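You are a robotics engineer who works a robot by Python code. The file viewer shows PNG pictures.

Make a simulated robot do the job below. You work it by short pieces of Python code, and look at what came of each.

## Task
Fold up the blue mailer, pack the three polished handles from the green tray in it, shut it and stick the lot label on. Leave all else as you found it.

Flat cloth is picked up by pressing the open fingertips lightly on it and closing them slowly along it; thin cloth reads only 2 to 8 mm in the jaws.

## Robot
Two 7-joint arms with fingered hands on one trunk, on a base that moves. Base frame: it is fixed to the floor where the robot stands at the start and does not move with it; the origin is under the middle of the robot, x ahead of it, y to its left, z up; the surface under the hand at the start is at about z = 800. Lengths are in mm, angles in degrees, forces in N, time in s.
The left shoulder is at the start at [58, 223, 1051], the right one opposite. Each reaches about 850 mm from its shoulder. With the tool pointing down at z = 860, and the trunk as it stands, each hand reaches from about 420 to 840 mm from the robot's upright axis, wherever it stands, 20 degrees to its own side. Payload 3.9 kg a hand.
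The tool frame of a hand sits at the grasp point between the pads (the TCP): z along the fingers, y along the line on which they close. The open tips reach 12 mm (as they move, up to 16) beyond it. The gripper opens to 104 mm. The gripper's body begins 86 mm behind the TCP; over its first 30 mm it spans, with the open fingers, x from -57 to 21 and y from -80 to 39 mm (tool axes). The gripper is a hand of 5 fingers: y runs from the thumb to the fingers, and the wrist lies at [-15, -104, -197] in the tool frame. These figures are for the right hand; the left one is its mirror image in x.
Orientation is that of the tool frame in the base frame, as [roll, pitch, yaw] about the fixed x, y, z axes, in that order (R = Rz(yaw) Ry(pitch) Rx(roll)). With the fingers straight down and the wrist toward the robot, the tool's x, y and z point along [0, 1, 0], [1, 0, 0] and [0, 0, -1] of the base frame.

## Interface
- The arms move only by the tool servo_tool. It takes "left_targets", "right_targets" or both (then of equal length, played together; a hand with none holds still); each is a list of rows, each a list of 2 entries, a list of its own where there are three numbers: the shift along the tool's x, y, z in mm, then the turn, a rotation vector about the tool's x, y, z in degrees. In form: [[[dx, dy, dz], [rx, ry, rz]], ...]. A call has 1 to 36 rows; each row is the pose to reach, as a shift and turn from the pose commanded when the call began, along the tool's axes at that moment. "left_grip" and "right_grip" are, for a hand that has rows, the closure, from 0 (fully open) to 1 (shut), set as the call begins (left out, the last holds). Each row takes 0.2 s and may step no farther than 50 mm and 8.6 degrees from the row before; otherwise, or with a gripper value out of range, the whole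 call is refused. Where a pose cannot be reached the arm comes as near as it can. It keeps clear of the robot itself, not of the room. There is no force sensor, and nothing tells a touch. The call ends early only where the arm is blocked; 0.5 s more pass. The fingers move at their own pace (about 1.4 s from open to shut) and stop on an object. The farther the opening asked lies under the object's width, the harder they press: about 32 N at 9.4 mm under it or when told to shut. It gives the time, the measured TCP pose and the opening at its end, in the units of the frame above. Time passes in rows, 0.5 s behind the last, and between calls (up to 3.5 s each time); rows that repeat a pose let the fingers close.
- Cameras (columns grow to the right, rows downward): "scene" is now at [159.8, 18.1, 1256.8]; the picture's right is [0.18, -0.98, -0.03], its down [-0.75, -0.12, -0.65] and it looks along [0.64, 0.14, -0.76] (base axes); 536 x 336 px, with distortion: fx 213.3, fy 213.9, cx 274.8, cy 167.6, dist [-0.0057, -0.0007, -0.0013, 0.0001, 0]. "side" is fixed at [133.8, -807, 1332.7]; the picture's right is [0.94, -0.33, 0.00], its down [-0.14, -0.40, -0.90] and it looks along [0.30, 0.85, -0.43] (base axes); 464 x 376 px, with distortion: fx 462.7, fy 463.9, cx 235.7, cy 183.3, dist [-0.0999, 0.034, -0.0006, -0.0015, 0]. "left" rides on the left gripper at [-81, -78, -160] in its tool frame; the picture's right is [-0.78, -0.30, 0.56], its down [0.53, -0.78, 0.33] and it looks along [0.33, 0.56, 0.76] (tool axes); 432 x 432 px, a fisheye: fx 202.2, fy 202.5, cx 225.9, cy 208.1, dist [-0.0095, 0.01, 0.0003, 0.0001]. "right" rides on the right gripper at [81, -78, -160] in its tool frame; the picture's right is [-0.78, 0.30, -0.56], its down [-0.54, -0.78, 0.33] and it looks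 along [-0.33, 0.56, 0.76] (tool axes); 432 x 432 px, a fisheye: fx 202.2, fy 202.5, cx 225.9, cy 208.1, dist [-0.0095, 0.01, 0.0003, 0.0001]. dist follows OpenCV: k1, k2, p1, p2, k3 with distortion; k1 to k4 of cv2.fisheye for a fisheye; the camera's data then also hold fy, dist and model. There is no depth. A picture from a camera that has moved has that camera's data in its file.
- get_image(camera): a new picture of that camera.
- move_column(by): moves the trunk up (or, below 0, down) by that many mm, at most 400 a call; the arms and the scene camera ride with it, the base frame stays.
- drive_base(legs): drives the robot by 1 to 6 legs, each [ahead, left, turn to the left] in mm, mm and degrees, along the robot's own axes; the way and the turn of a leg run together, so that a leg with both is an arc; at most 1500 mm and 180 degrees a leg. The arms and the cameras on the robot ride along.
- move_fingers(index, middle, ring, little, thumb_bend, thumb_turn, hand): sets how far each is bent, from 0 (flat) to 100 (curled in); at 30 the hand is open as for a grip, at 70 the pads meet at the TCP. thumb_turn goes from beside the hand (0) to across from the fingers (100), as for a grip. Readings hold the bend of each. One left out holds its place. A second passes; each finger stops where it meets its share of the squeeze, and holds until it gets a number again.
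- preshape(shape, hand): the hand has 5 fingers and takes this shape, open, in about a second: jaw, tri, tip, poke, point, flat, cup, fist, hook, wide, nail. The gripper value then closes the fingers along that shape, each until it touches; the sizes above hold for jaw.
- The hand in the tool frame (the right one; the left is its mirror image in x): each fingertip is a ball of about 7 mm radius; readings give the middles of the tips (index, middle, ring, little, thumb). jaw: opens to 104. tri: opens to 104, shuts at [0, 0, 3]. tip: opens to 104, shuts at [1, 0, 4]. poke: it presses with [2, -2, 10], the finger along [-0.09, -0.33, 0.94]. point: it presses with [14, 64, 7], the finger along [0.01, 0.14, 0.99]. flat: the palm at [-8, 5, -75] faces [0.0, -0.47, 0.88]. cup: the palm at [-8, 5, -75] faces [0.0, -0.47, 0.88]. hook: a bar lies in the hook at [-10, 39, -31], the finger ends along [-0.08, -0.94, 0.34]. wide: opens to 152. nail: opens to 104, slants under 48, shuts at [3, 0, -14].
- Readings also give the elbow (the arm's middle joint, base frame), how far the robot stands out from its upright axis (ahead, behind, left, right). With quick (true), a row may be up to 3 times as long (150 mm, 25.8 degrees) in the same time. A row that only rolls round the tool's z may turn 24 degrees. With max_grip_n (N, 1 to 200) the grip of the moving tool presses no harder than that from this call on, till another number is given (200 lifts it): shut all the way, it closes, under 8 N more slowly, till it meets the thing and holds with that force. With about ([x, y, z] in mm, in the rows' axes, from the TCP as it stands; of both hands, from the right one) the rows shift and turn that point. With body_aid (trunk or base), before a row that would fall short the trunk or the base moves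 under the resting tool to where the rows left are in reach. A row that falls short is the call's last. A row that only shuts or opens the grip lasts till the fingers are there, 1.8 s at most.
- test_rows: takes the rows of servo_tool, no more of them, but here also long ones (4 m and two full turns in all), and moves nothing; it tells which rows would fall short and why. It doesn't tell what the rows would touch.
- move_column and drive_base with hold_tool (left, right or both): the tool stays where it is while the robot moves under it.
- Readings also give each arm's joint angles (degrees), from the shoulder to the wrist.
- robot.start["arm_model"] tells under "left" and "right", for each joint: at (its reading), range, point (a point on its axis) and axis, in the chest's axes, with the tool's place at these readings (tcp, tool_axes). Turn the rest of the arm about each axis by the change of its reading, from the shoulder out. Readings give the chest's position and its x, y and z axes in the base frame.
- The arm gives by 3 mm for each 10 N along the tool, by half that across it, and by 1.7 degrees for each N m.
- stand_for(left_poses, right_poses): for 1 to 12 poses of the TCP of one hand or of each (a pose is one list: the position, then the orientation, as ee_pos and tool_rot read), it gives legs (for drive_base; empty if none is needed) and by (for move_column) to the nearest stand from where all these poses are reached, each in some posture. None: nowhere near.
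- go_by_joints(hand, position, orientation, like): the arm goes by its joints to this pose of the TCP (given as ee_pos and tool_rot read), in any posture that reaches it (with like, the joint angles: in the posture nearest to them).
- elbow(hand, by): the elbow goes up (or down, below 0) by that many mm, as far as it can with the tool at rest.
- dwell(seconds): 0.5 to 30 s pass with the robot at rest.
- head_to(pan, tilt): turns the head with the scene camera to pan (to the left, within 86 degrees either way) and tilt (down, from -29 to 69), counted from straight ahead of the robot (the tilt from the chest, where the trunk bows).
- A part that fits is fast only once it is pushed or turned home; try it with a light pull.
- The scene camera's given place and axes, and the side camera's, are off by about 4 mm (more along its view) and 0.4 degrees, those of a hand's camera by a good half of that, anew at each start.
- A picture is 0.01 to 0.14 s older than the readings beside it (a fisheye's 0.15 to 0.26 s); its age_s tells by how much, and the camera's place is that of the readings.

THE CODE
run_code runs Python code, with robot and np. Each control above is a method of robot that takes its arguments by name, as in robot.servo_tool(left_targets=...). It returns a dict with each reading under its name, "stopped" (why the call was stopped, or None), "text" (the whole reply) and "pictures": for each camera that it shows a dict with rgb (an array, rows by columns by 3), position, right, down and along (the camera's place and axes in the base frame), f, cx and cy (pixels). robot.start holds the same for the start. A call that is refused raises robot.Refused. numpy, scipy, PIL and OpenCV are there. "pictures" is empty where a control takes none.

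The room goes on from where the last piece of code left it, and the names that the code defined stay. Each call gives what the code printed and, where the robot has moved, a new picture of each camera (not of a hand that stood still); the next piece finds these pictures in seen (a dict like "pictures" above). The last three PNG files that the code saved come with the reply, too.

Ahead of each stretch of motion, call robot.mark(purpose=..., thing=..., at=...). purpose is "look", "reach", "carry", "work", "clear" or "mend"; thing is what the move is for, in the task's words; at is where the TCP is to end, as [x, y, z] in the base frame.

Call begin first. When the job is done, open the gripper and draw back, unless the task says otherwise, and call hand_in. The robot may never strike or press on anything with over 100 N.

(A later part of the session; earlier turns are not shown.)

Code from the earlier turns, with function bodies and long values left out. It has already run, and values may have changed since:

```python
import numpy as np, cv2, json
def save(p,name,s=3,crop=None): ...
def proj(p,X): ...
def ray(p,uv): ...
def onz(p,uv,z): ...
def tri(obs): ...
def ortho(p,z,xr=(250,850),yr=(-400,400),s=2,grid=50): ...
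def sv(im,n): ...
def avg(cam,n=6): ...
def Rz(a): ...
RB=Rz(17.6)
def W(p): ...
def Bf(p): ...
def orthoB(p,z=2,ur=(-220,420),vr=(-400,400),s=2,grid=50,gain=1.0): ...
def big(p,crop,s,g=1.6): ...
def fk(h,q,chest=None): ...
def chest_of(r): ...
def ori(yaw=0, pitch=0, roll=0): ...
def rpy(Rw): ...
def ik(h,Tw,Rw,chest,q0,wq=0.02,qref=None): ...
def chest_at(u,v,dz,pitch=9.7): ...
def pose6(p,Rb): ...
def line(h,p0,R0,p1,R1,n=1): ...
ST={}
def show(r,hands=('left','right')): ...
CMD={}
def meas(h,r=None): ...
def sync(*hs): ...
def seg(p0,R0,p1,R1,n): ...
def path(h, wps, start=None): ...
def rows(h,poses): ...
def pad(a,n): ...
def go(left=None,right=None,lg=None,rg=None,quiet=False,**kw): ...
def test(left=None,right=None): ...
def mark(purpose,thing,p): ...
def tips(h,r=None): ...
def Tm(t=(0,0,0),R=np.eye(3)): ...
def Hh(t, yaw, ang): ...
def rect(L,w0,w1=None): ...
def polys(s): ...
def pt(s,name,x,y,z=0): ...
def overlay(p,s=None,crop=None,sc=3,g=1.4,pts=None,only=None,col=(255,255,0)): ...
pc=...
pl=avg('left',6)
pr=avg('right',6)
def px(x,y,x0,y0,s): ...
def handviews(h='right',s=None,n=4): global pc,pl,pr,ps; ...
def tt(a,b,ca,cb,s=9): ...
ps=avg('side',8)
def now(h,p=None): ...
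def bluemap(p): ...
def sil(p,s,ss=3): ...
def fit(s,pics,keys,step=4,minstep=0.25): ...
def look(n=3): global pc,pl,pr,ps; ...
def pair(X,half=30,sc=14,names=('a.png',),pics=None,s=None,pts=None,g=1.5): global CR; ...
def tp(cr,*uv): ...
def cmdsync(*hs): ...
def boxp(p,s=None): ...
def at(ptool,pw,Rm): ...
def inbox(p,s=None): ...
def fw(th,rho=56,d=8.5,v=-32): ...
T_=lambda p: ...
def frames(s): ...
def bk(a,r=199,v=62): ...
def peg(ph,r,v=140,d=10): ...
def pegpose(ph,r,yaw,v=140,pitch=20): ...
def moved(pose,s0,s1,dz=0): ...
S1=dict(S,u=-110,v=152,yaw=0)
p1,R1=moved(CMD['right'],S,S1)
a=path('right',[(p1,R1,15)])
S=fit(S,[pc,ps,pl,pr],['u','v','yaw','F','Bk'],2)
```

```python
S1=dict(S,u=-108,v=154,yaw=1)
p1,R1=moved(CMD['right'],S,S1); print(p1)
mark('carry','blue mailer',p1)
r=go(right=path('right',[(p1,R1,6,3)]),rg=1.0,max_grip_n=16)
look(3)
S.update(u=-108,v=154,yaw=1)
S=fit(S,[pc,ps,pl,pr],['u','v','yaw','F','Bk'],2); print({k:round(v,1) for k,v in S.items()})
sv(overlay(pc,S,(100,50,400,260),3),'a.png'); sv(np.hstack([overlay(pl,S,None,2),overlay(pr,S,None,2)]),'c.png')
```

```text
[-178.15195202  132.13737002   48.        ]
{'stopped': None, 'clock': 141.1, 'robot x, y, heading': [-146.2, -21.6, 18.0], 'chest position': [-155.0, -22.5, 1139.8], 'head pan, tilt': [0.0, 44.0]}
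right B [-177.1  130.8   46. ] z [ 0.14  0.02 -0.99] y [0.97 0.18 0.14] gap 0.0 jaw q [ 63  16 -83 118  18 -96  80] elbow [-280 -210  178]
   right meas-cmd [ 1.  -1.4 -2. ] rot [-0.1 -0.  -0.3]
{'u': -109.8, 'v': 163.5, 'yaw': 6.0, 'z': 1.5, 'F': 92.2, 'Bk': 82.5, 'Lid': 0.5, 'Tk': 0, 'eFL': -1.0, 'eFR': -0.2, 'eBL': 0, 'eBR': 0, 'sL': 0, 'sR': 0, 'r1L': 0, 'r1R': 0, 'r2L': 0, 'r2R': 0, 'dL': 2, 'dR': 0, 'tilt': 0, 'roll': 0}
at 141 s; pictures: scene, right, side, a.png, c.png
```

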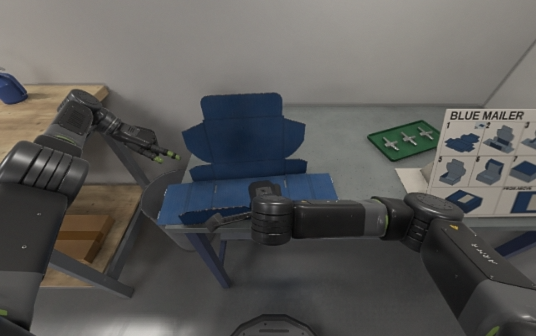

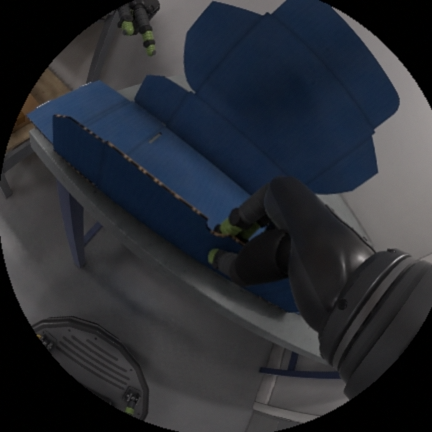

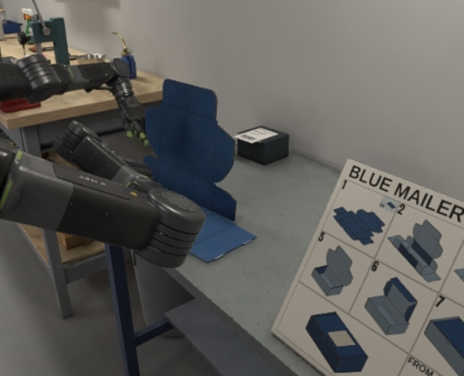

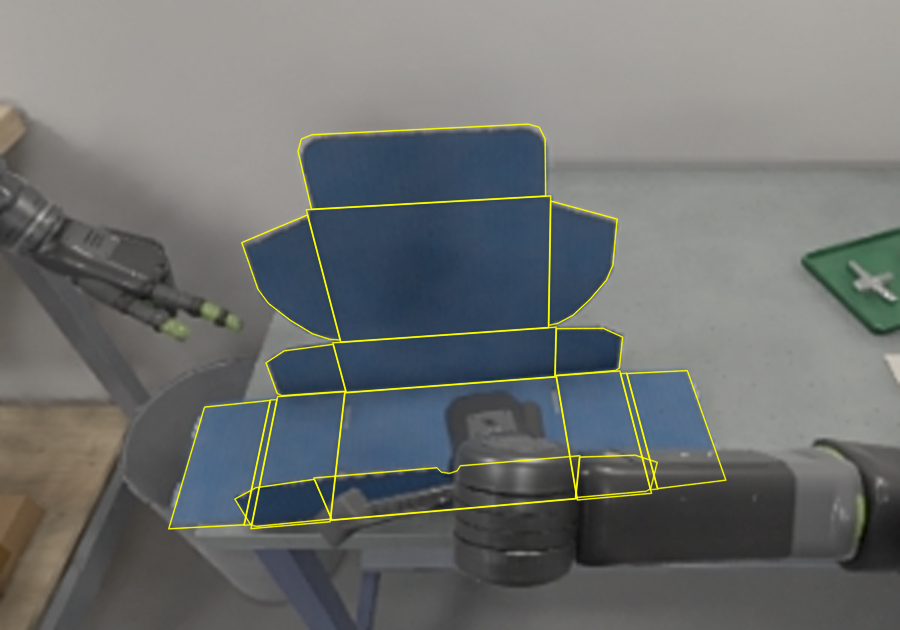

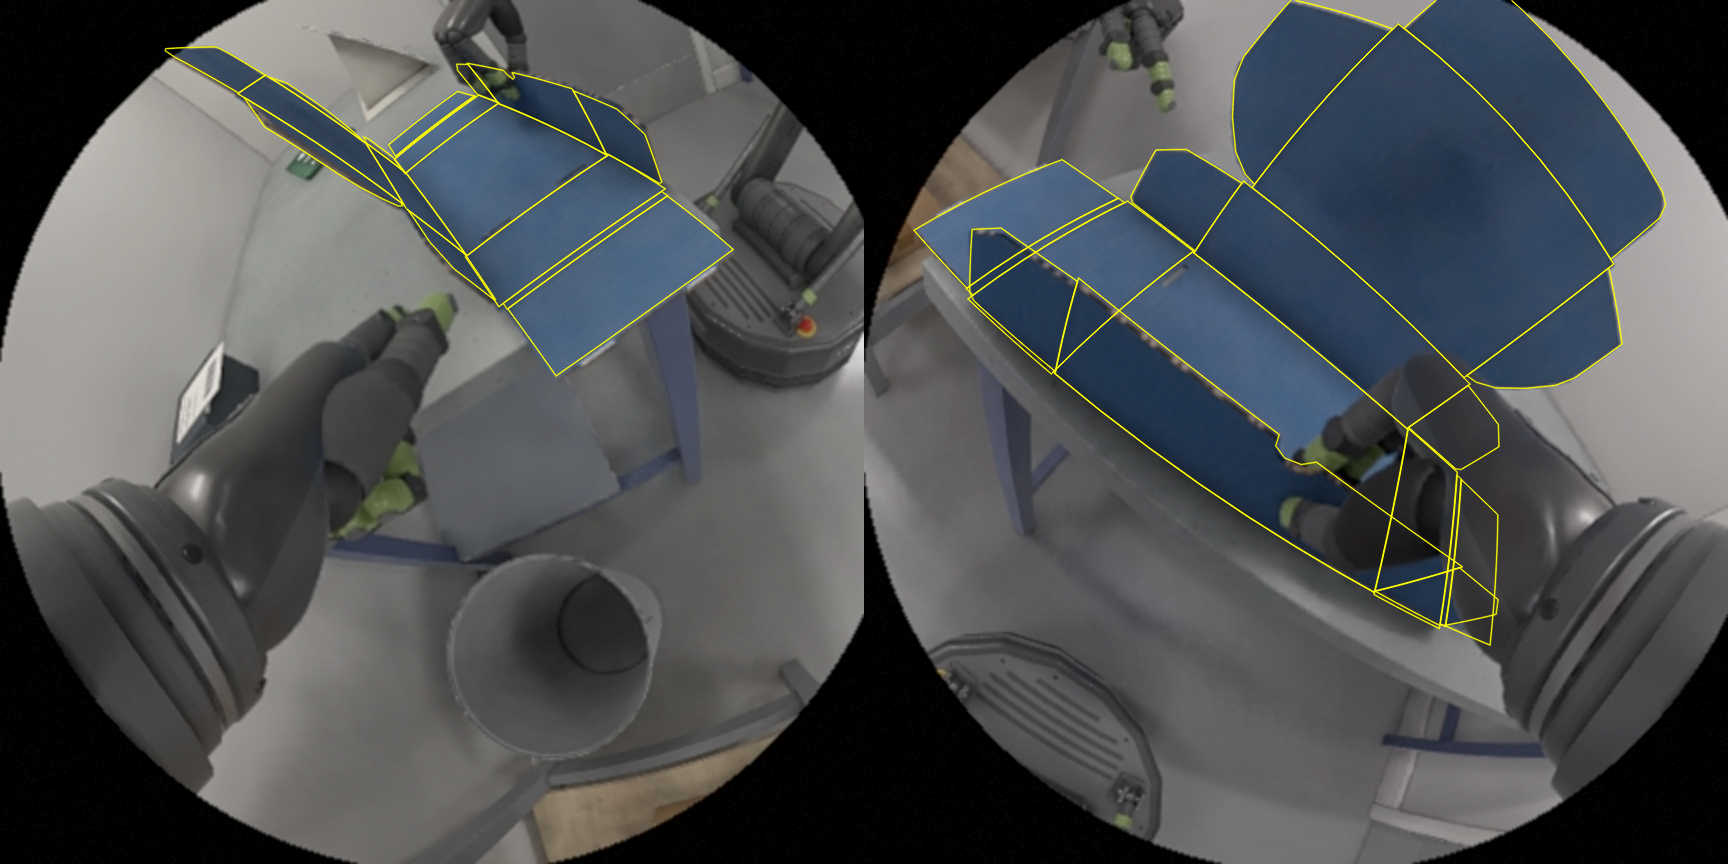

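```python
IDX=np.array([-11.8,96.4,-23.8])
def bo(yaw,pitch=0,roll=0): return ori(yaw+S['yaw'],pitch,roll)
def earpt(th,fb,side,r=56,z=28,hu=None):
    # fb=+1 back, -1 front; side=+1 left, -1 right
    t=np.radians(th); hu=hu if hu is not None else 76*fb
    d=np.array([-fb*np.sin(t),side*np.cos(t)]); n=np.array([-fb*np.cos(t),-side*np.sin(t)])
    q=np.array([hu,114.5*side])+r*d-8.5*n
    return np.array([q[0],q[1],z])
def Lpeg(q,yaw,pitch=0):
    Rm=bo(yaw,pitch); return at(IDX,boxp(q),Rm),Rm
pR,RR=CMD['right']; qR=inbox(pR); print(qR)
a=path('right',[(boxp([qR[0]+2,qR[1],75]),None,15),(boxp([-55,-28,100]),bo(20,4),20),(boxp([-12,-40,95]),bo(70),20),(boxp([-10,-40,60]),bo(85),25),(boxp([-10,-40,24]),None,18)])
b=path('left',[(*Lpeg([100,200,40],-80),15),(*Lpeg([98,172,28],-80),10)])
test(left=b,right=a); print(len(a),len(b))
e=[Lpeg(earpt(th,1,1,hu=79),np.interp(th,[0,60,135],[-80,-78,-60])) for th in range(0,136,9)]
test(left=b+e)
```

```text
[-71.31600951 -24.00975609  48.        ]
every row is in reach
left fingertips at the last pose, as now bent (base frame): [[307.0, 396.0, 828.0], [266.0, 498.0, 853.0], [277.0, 507.0, 858.0], [287.0, 515.0, 863.0], [261.0, 413.0, 851.0]]
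right fingertips at the last pose, as now bent (base frame): [[284.0, 158.0, 819.0], [304.0, 165.0, 820.0], [320.0, 169.0, 823.0], [334.0, 175.0, 835.0], [296.0, 149.0, 820.0]]
15 8
every row is in reach
left fingertips at the last pose, as now bent (base frame): [[285.0, 286.0, 828.0], [211.0, 368.0, 853.0], [217.0, 380.0, 858.0], [224.0, 391.0, 863.0], [235.0, 287.0, 851.0]]
at 141 s; pictures: scene, side
```

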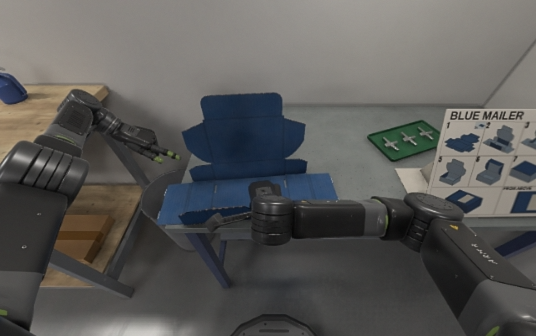

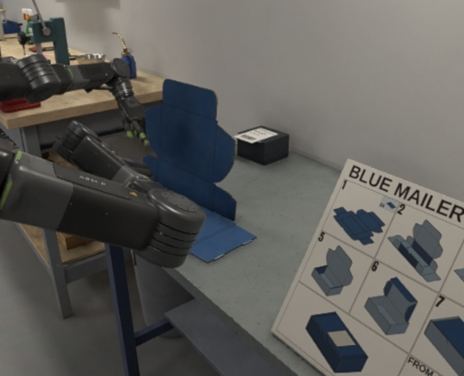

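```python
mark('reach','blue mailer (floor and left ear)',boxp([-10,-40,8]))
a=[CMD['right']]*2+a+path('right',[(boxp([-10,-40,8]),None,8)],start=a[-1])
b=[CMD['left']]*(len(a)-len(b)-2)+b
r=go(left=b,right=a,rg=0.25,max_grip_n=200)
look(3)
S=fit(S,[pc,ps,pl,pr],['u','v','yaw','F','Bk'],2); print({k:round(v,1) for k,v in S.items()})
print(np.round(inbox(tips('left')),0)); print(np.round(inbox(tips('right')),0))
sv(overlay(pc,S,(100,50,400,260),3),'a.png'); sv(np.hstack([overlay(pl,S,None,2),overlay(pr,S,None,2)]),'c.png')
```

```text
{'stopped': None, 'clock': 146.9, 'robot x, y, heading': [-146.2, -21.6, 18.0], 'chest position': [-156.3, -22.3, 1140.4], 'head pan, tilt': [0.0, 44.0]}
left B [-46.3 441.1   4.4] z [-0. -0. -1.] y [ 0.27 -0.96  0.  ] gap 39.2 fingers q [ 57  45 -42  58  94 -81 -75] elbow [-362  533  204]
right B [-114.7  123.3   14.7] z [-0.    0.01 -1.  ] y [-0.01  1.    0.01] gap 78.4 jaw q [ 69  20 -75  82  87 -61 -37] elbow [-271 -231  208]
   left meas-cmd [-0.7  0.4  0.2] rot [-0.2  0.2 -0.1]
   right meas-cmd [0.8 0.6 6.7] rot [ 0.4  0.  -0.3]
{'u': -107.5, 'v': 164.5, 'yaw': 6.2, 'z': 1.5, 'F': 89.0, 'Bk': 84.0, 'Lid': 0.5, 'Tk': 0, 'eFL': -1.0, 'eFR': -0.2, 'eBL': 0, 'eBR': 0, 'sL': 0, 'sR': 0, 'r1L': 0, 'r1R': 0, 'r2L': 0, 'r2R': 0, 'dL': 2, 'dR': 0, 'tilt': 0, 'roll': 0}
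[[ 95. 171.  28.]
 [ 99. 282.  53.]
 [112. 287.  58.]
 [125. 290.  63.]
 [ 60. 207.  51.]]
[[-14.   5.  12.]
 [  3.   3.  12.]
 [ 20.   5.  15.]
 [ 35.   1.  29.]
 [-16. -88.  12.]]
at 147 s; pictures: scene, right, left, side, a.png, c.png
```

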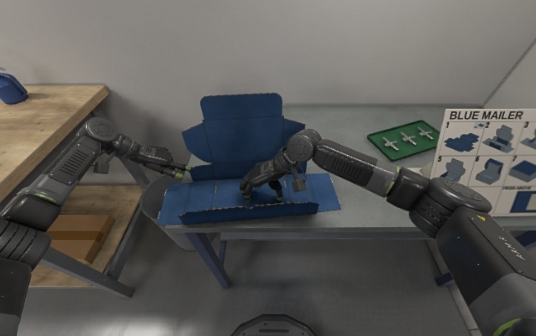

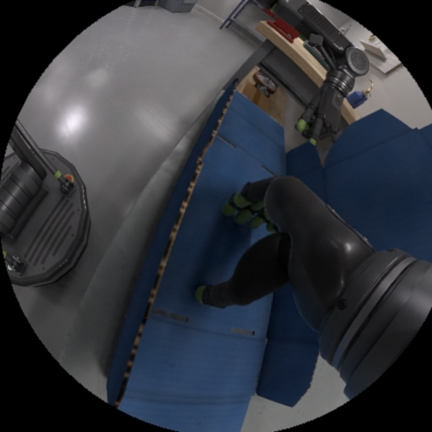

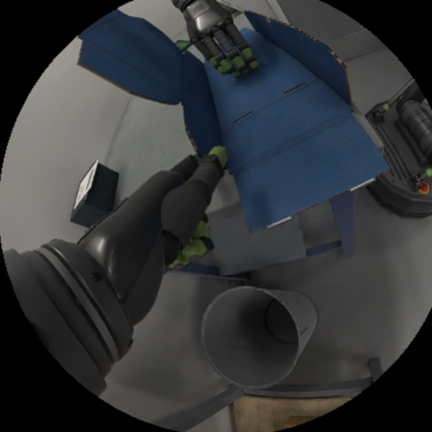

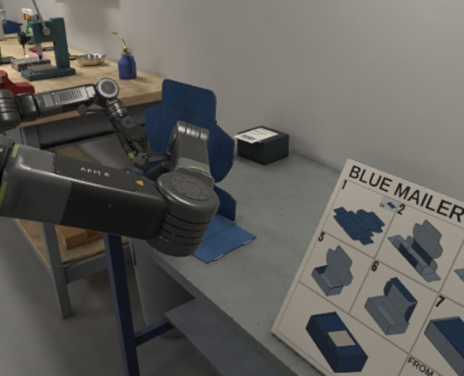

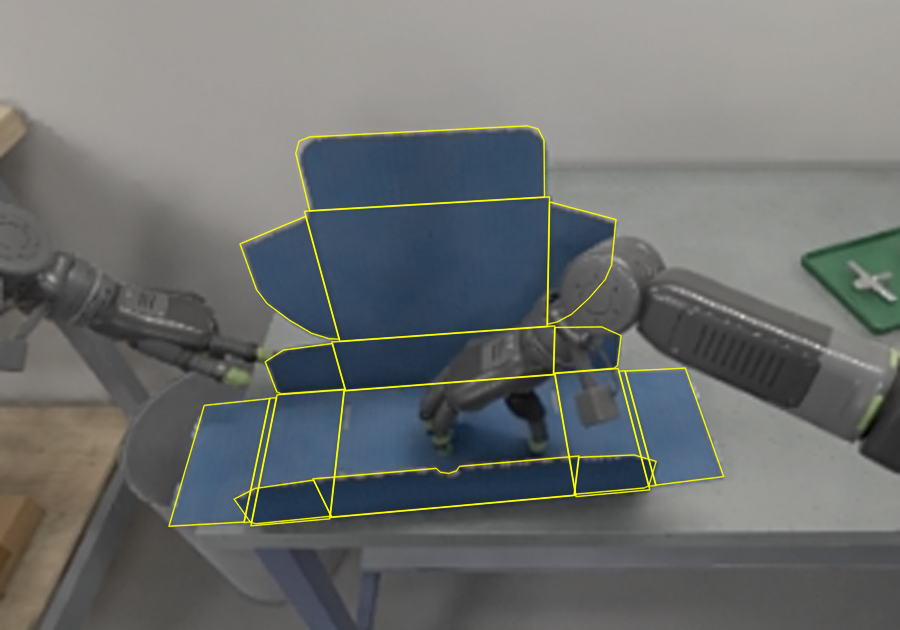

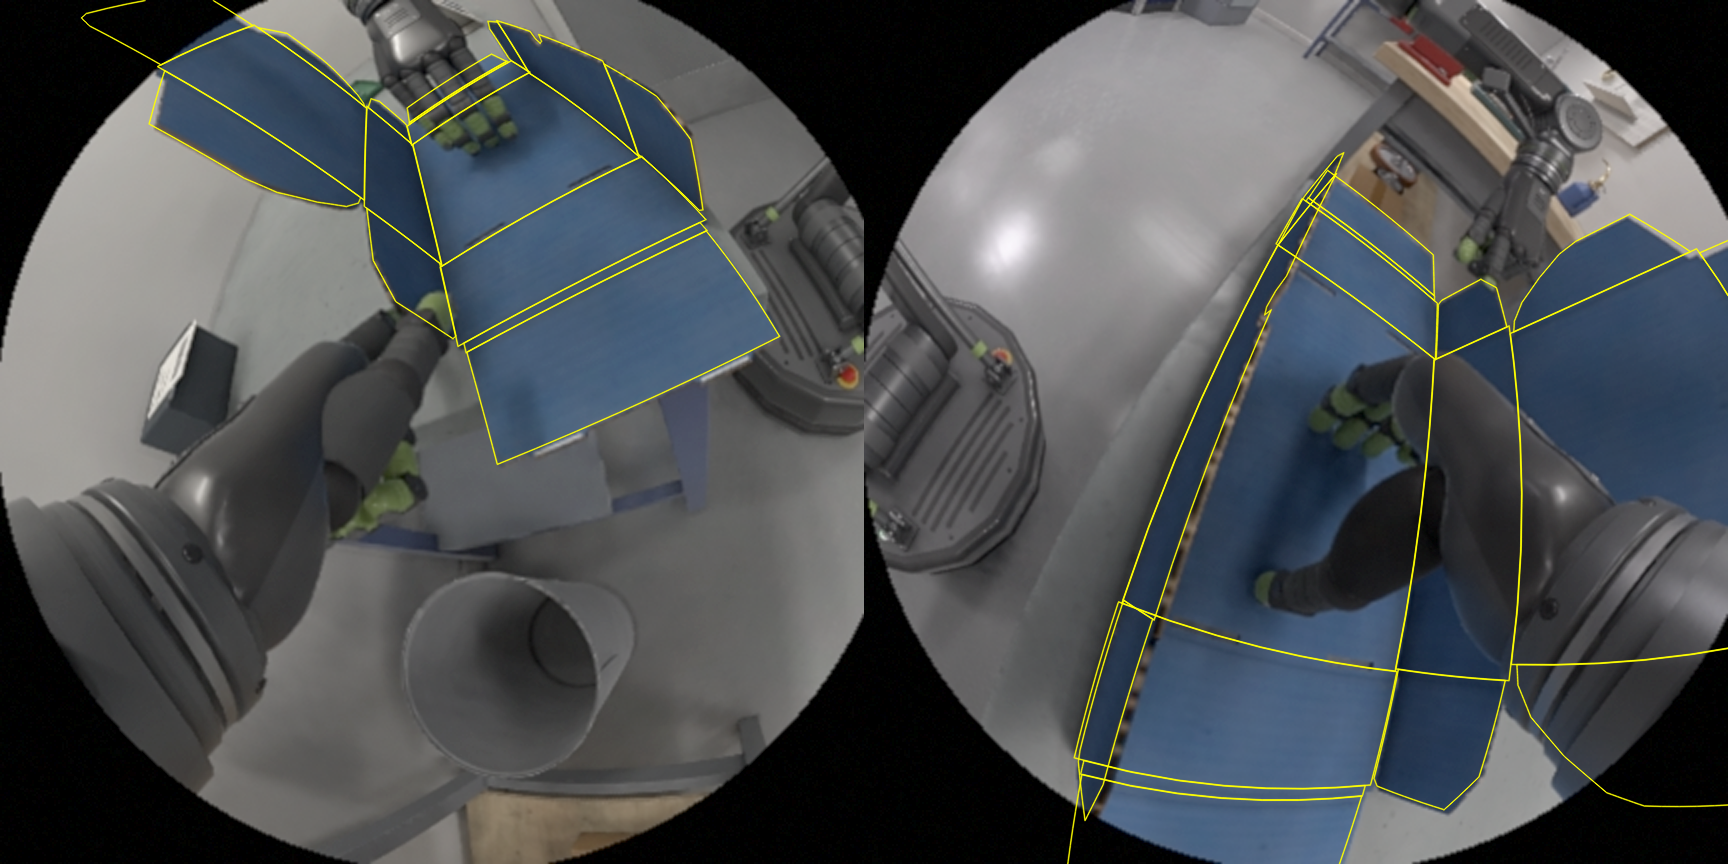

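```python
e=[Lpeg(earpt(th,1,1,hu=78.5),np.interp(th,[0,60,130],[-80,-78,-60])) for th in list(range(0,121,12))+[129]]
mark('work','blue mailer (back-left ear)',e[-1][0])
r=go(left=e)
look(3)
S['eBL']=125
S=fit(S,[pc,ps,pl,pr],['u','v','yaw','F','Bk'],2); print({k:round(v,1) for k,v in S.items()})
print(np.round(inbox(tips('left')),0)); print(np.round(inbox(tips('right')),0))
sv(overlay(pc,S,(100,50,400,260),3),'a.png'); sv(np.hstack([overlay(pl,S,None,2),overlay(pr,S,None,2)]),'c.png')
```

```text
{'stopped': None, 'clock': 150.5, 'robot x, y, heading': [-146.2, -21.6, 18.0], 'chest position': [-156.9, -23.3, 1139.9], 'head pan, tilt': [0.0, 44.0]}
left B [-134.9  338.3    5.2] z [-0.   -0.01 -1.  ] y [ 0.59 -0.81  0.01] gap 39.1 fingers q [ 37  58 -41 104  79 -59 -25] elbow [-448  581  193]
   left meas-cmd [-0.6  0.3  1. ] rot [-0.4  0.1 -0. ]
{'u': -107.0, 'v': 163.5, 'yaw': 6.3, 'z': 1.5, 'F': 88.5, 'Bk': 85.2, 'Lid': 0.5, 'Tk': 0, 'eFL': -1.0, 'eFR': -0.2, 'eBL': 125, 'eBR': 0, 'sL': 0, 'sR': 0, 'r1L': 0, 'r1R': 0, 'r2L': 0, 'r2R': 0, 'dL': 2, 'dR': 0, 'tilt': 0, 'roll': 0}
[[ 29.  87.  30.]
 [ -6. 193.  54.]
 [  6. 201.  59.]
 [ 16. 209.  64.]
 [-16. 108.  52.]]
[[-14.   7.  10.]
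 [  3.   5.  10.]
 [ 20.   6.  14.]
 [ 34.   2.  29.]
 [-16. -86.  12.]]
at 150 s; pictures: scene, left, side, a.png, c.png
```

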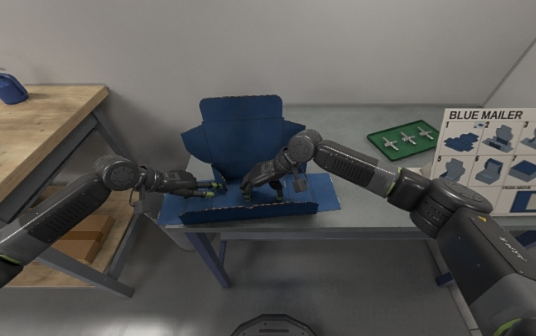

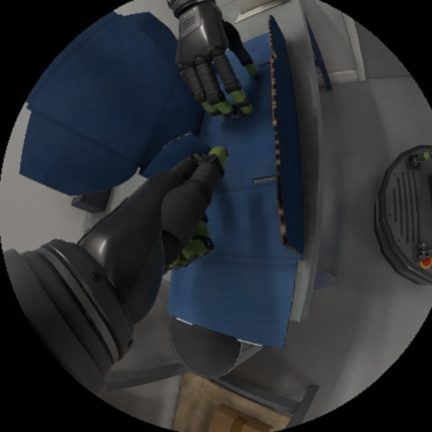

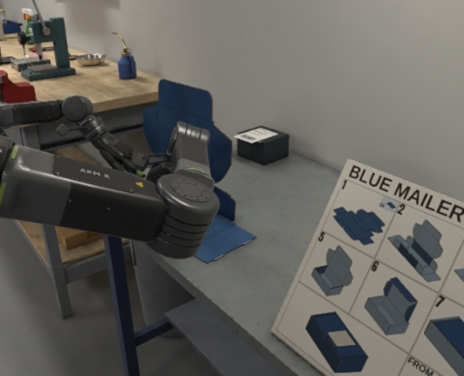

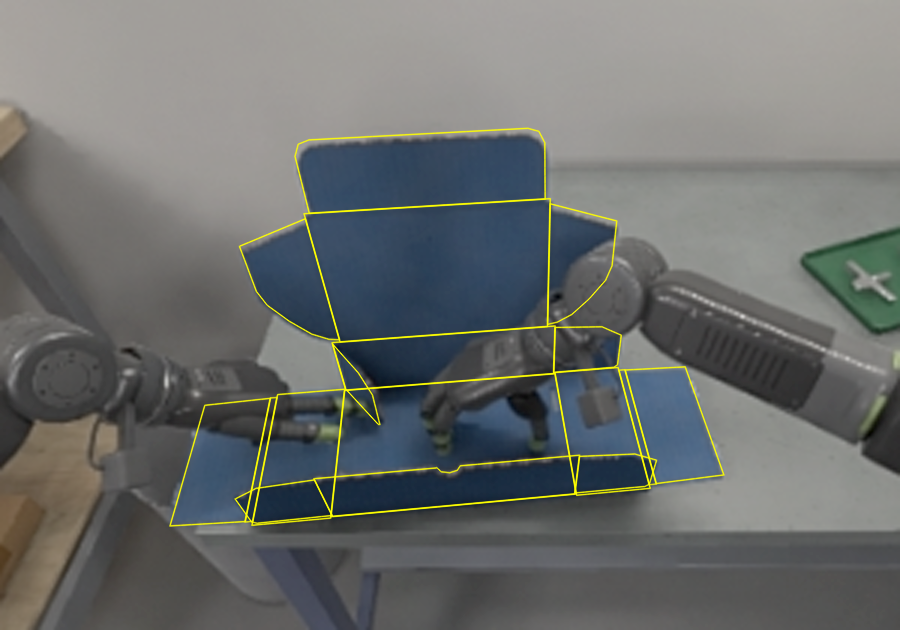

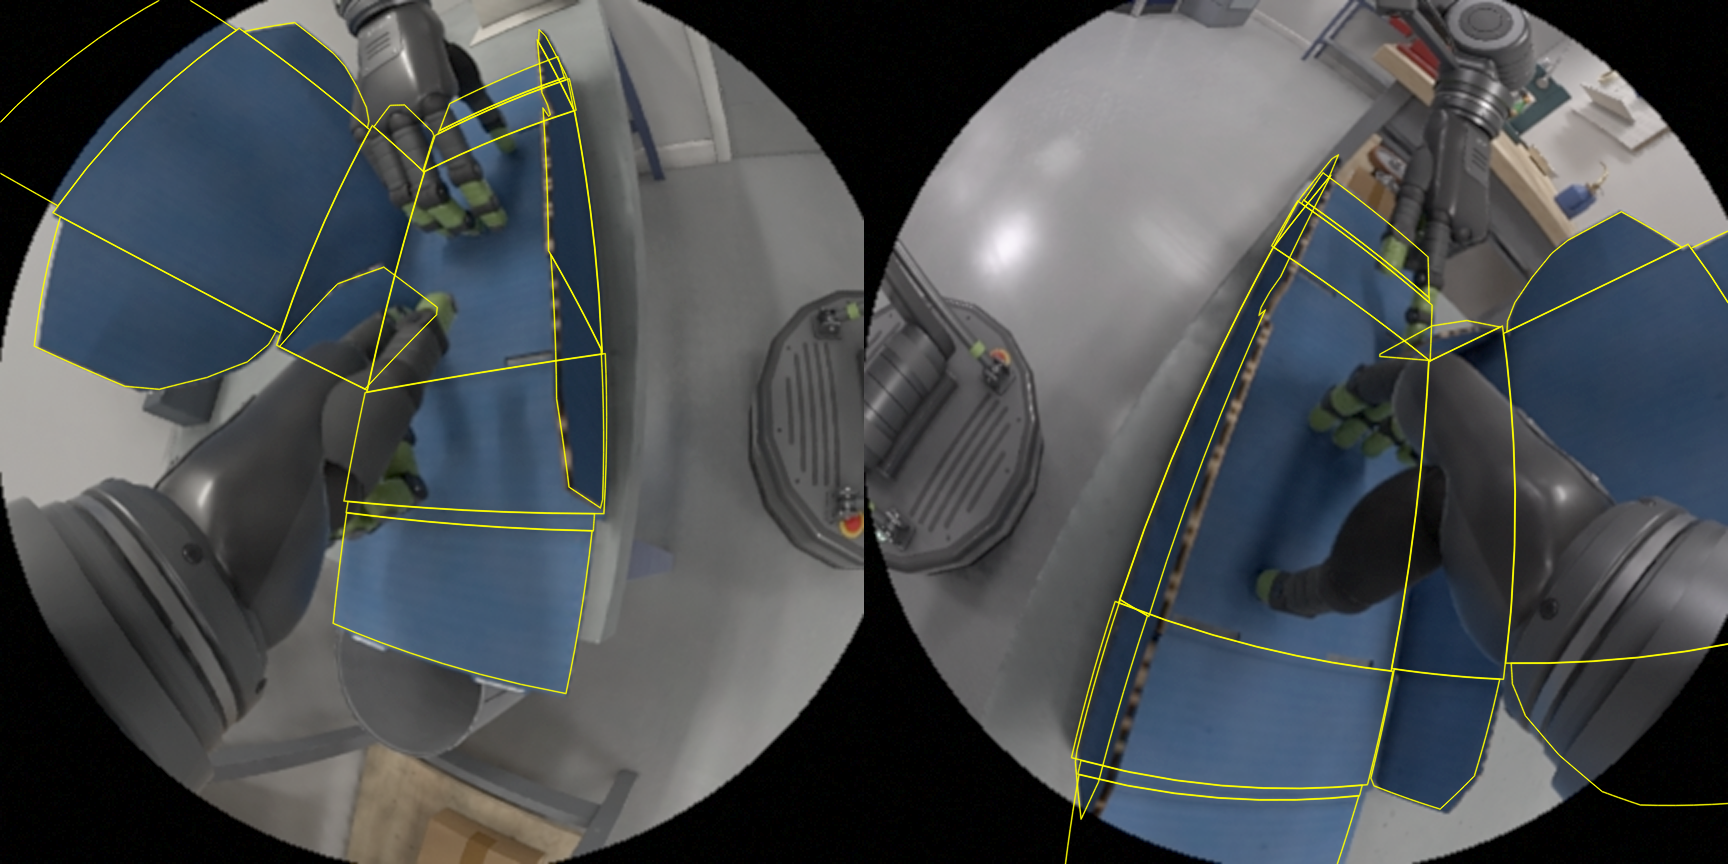

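```python
b=[Lpeg(earpt(th,1,1,hu=78.5),y) for th,y in[(110,-62),(90,-65),(70,-68)]]
b+=path('left',[(*Lpeg([5,185,30],-72),30),(*Lpeg([-40,206,30],-76),30),(*Lpeg([-88,206,30],-80),30),(*Lpeg([-99,190,28],-80),20),(*Lpeg([-96,171,28],-80),20)],start=b[-1])
e=[Lpeg(earpt(th,-1,1),np.interp(th,[0,60,130],[-80,-85,-92])) for th in list(range(0,121,12))+[129]]
test(left=b+e)
mark('reach','blue mailer (front-left ear)',b[-1][0])
r=go(left=b)
look(3)
S['eBL']=82
S=fit(S,[pc,ps,pl,pr],['u','v','yaw','F','Bk','eBL'],2); print({k:round(v,1) for k,v in S.items()})
print(np.round(inbox(tips('left')),0))
sv(overlay(pc,S,(100,50,400,260),3),'a.png'); sv(np.hstack([overlay(pl,S,None,2),overlay(pr,S,None,2)]),'c.png')
```

```text
every row is in reach
left fingertips at the last pose, as now bent (base frame): [[230.0, 267.0, 828.0], [210.0, 376.0, 853.0], [222.0, 383.0, 858.0], [233.0, 388.0, 863.0], [188.0, 293.0, 851.0]]
{'stopped': None, 'clock': 153.2, 'robot x, y, heading': [-146.2, -21.5, 18.0], 'chest position': [-157.8, -22.6, 1140.1], 'head pan, tilt': [0.0, 44.0]}
left B [-239.9  420.8    4. ] z [-0.   -0.01 -1.  ] y [ 0.28 -0.96  0.01] gap 39.2 fingers q [ 18  79 -32 109 108 -56 -63] elbow [-530  627  273]
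   left meas-cmd [-2.9  2.1 -0.2] rot [-0.3  0.  -0.1]
{'u': -107.8, 'v': 161.5, 'yaw': 6.6, 'z': 1.5, 'F': 85.8, 'Bk': 85.5, 'Lid': 0.5, 'Tk': 0, 'eFL': -1.0, 'eFR': -0.2, 'eBL': 90.5, 'eBR': 0, 'sL': 0, 'sR': 0, 'r1L': 0, 'r1R': 0, 'r2L': 0, 'r2R': 0, 'dL': 2, 'dR': 0, 'tilt': 0, 'roll': 0}
[[ -97.  176.   28.]
 [ -93.  287.   53.]
 [ -80.  291.   58.]
 [ -67.  294.   63.]
 [-132.  211.   51.]]
at 153 s; pictures: scene, left, side, a.png, c.png
```

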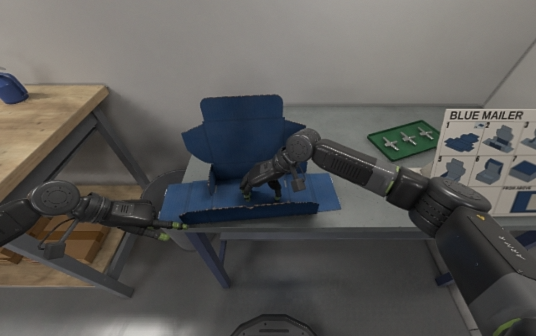

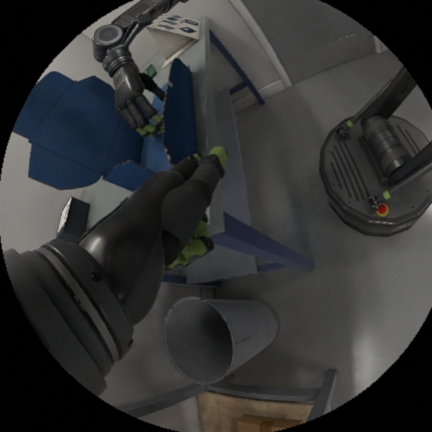

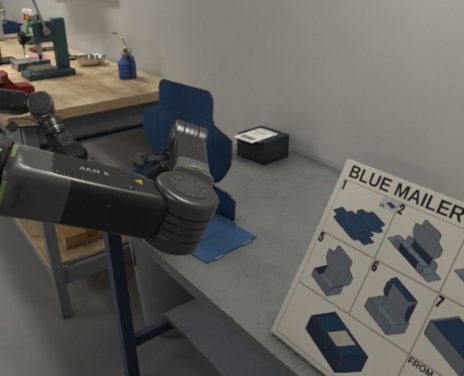

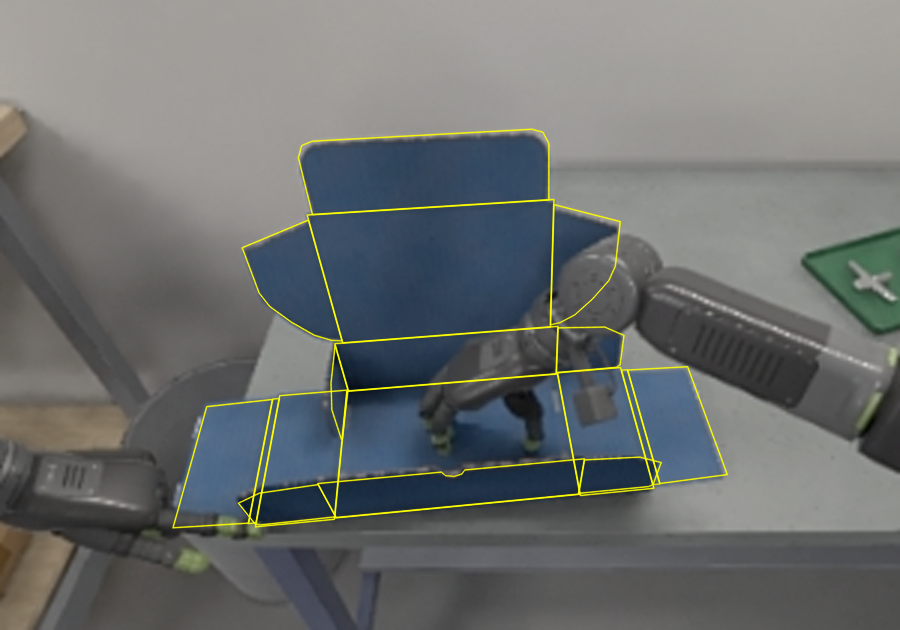

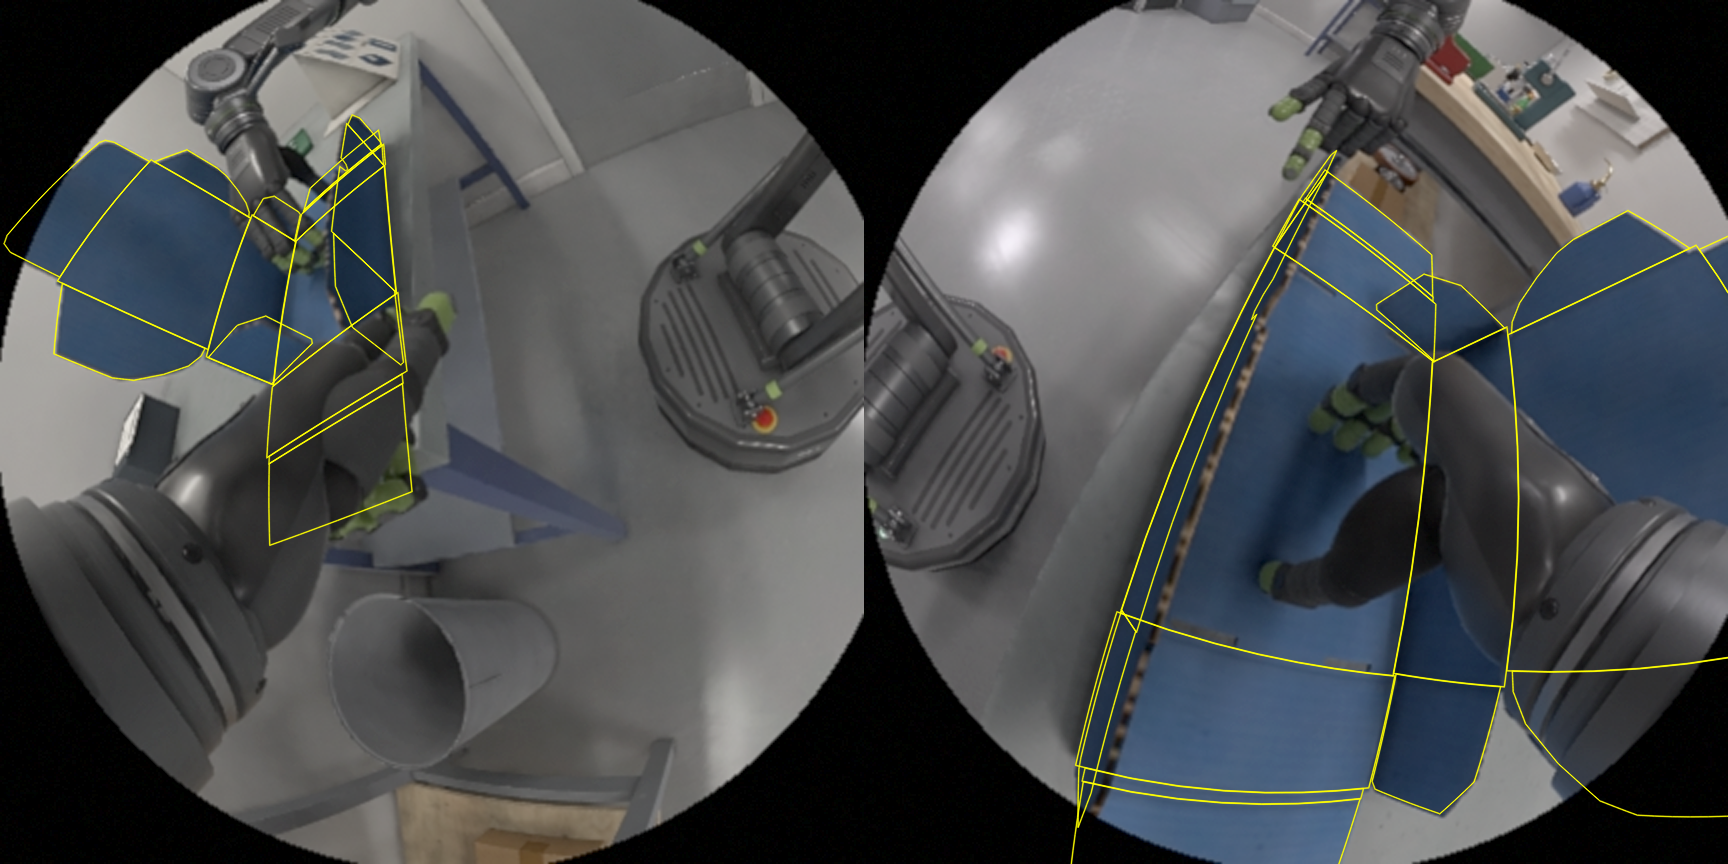

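```python
S.update(u=-107.5,v=164,yaw=6.3,F=92,Bk=85,eBL=86)
sv(big(pc,(0,60,180,300),4),'a.png'); sv(big(ps,(0,40,220,180),4),'b.png')
```

```text
at 153 s; pictures: a.png, b.png
```

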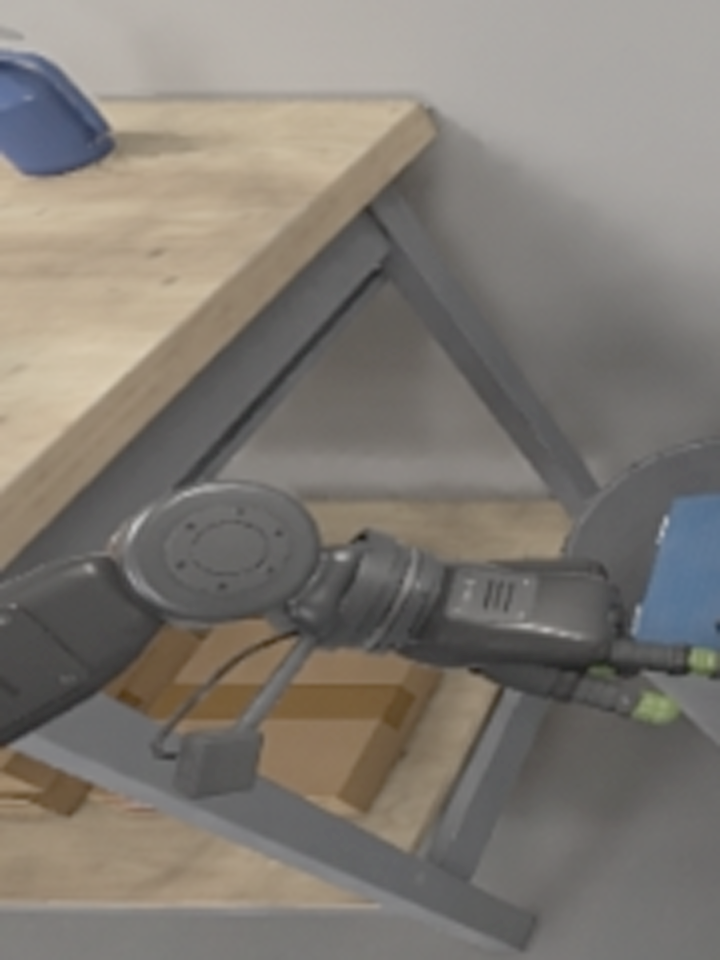

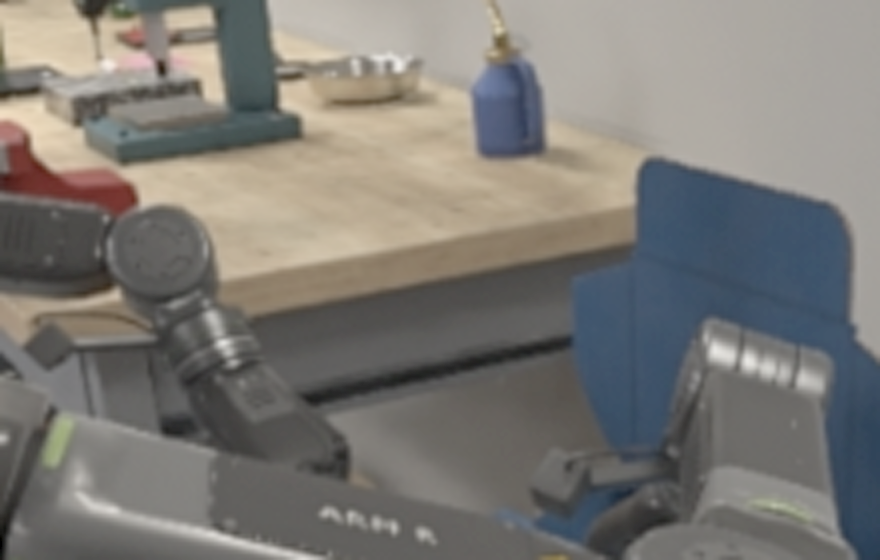

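```python
for z in (60,80,100,120):
    A=[Bf(onz(pc,px(x,y,0,60,4),800+z))[:2].round(0) for x,y in[(418,100),(200,298),(0,490)]]
    B_=[Bf(onz(ps,px(x,y,0,40,4),800+z))[:2].round(0) for x,y in[(635,205),(225,282),(30,318)]]
    print(z,A,B_)
def armpts(h,poses):
    q=np.array(ST[h+'_joint angles'],float); ch=chest_of(ST)
    for p,Rm in poses:
        q,err,mg=ik(h,W(p),RB@Rm,ch,q); T,A,pts=fk(h,q,ch)
        print(np.round(q).astype(int),'err',round(err,1),'elbow',Bf(pts[3]).round(0),'wrist',Bf(pts[5]).round(0))
armpts('left',[Lpeg([-15,230,30],-70,0),Lpeg([-5,283,10],-55,15),Lpeg([-5,283,-16],-55,25),Lpeg([-5,247,-16],-55,25),Lpeg([-5,150,110],-65,10),Lpeg([-5,70,90],-65,-20)])
```

```text
60 [array([478., 903.]), array([111., 901.]), array([-108.,  892.])] [array([331., 968.]), array([-105.,  952.]), array([-278.,  952.])]
80 [array([438., 869.]), array([ 87., 867.]), array([-123.,  859.])] [array([293., 896.]), array([-124.,  880.]), array([-290.,  880.])]
100 [array([399., 836.]), array([ 62., 834.]), array([-139.,  826.])] [array([256., 823.]), array([-143.,  808.]), array([-302.,  808.])]
120 [array([360., 802.]), array([ 38., 800.]), array([-154.,  793.])] [array([218., 750.]), array([-163.,  736.]), array([-314.,  736.])]
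[ 26  73 -31  92 107 -63 -63] err 0.0 elbow [-510.  619.  247.] wrist [-213.  583.  203.]
[ -7  68  -4  87 122 -50 -78] err 0.0 elbow [-569.  612.  215.] wrist [-281.  642.  125.]
[ -3  56  -3  76 127 -56 -93] err 0.0 elbow [-569.  581.  155.] wrist [-292.  654.   56.]
[ -5  56  -4  82 124 -50 -89] err 0.0 elbow [-573.  579.  152.] wrist [-288.  618.   56.]
[ 19  67 -15 106 100 -61 -45] err 0.0 elbow [-513.  608.  215.] wrist [-224.  521.  246.]
[ 54  46 -39 108  73 -99 -13] err 0.0 elbow [-375.  537.  198.] wrist [-165.  358.  322.]
at 153 s; pictures: none, as the robot has not moved
```

```python
e=[Lpeg(earpt(th,-1,1,hu=-75.5),np.interp(th,[0,60,130],[-80,-85,-92])) for th in list(range(0,121,12))+[130]]
mark('work','blue mailer (front-left ear)',e[-1][0])
r=go(left=e+[e[-1]],quiet=True); print(np.round(inbox(tips('left')),0)[0])
pe=robot.get_image(camera='right')['pictures']['right']
b=[Lpeg(earpt(th,-1,1,hu=-75.5),y) for th,y in[(110,-90),(90,-87),(70,-84)]]
b+=path('left',[(*Lpeg([-15,235,32],-72,0),35),(*Lpeg([-5,284,20],-66,12),25),(*Lpeg([-5,284,-17],-66,25),20),(*Lpeg([-5,248,-17],-66,25),20)],start=b[-1])
mark('reach','blue mailer (left side panel)',b[-1][0])
r=go(left=b)
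look(3)
S['eFL']=86
print(np.round(inbox(tips('left')),0))
sv(overlay(pc,S,(100,50,400,260),3),'a.png'); sv(overlay(pe,dict(S,eFL=128),None,2),'b.png'); sv(np.hstack([overlay(pl,S,None,2),overlay(pr,S,None,2)]),'c.png')
```

```text
[-25.  87.  27.]
{'stopped': None, 'clock': 160.0, 'robot x, y, heading': [-146.2, -21.6, 18.0], 'chest position': [-157.1, -21.2, 1138.7], 'head pan, tilt': [0.0, 44.0]}
left B [-170.   480.6  -80. ] z [ 0.21 -0.36 -0.91] y [ 0.46 -0.78  0.42] gap 39.2 fingers q [ 11  60 -22  71 133 -60 -99] elbow [-523  590  172]
   left meas-cmd [-1.5 -2.  -0.7] rot [ 0.1 -0.1 -0. ]
[[ -8. 247. -17.]
 [-31. 355. -41.]
 [-20. 364. -37.]
 [ -9. 372. -33.]
 [-52. 277. -14.]]
at 160 s; pictures: scene, left, side, a.png, b.png, c.png
```

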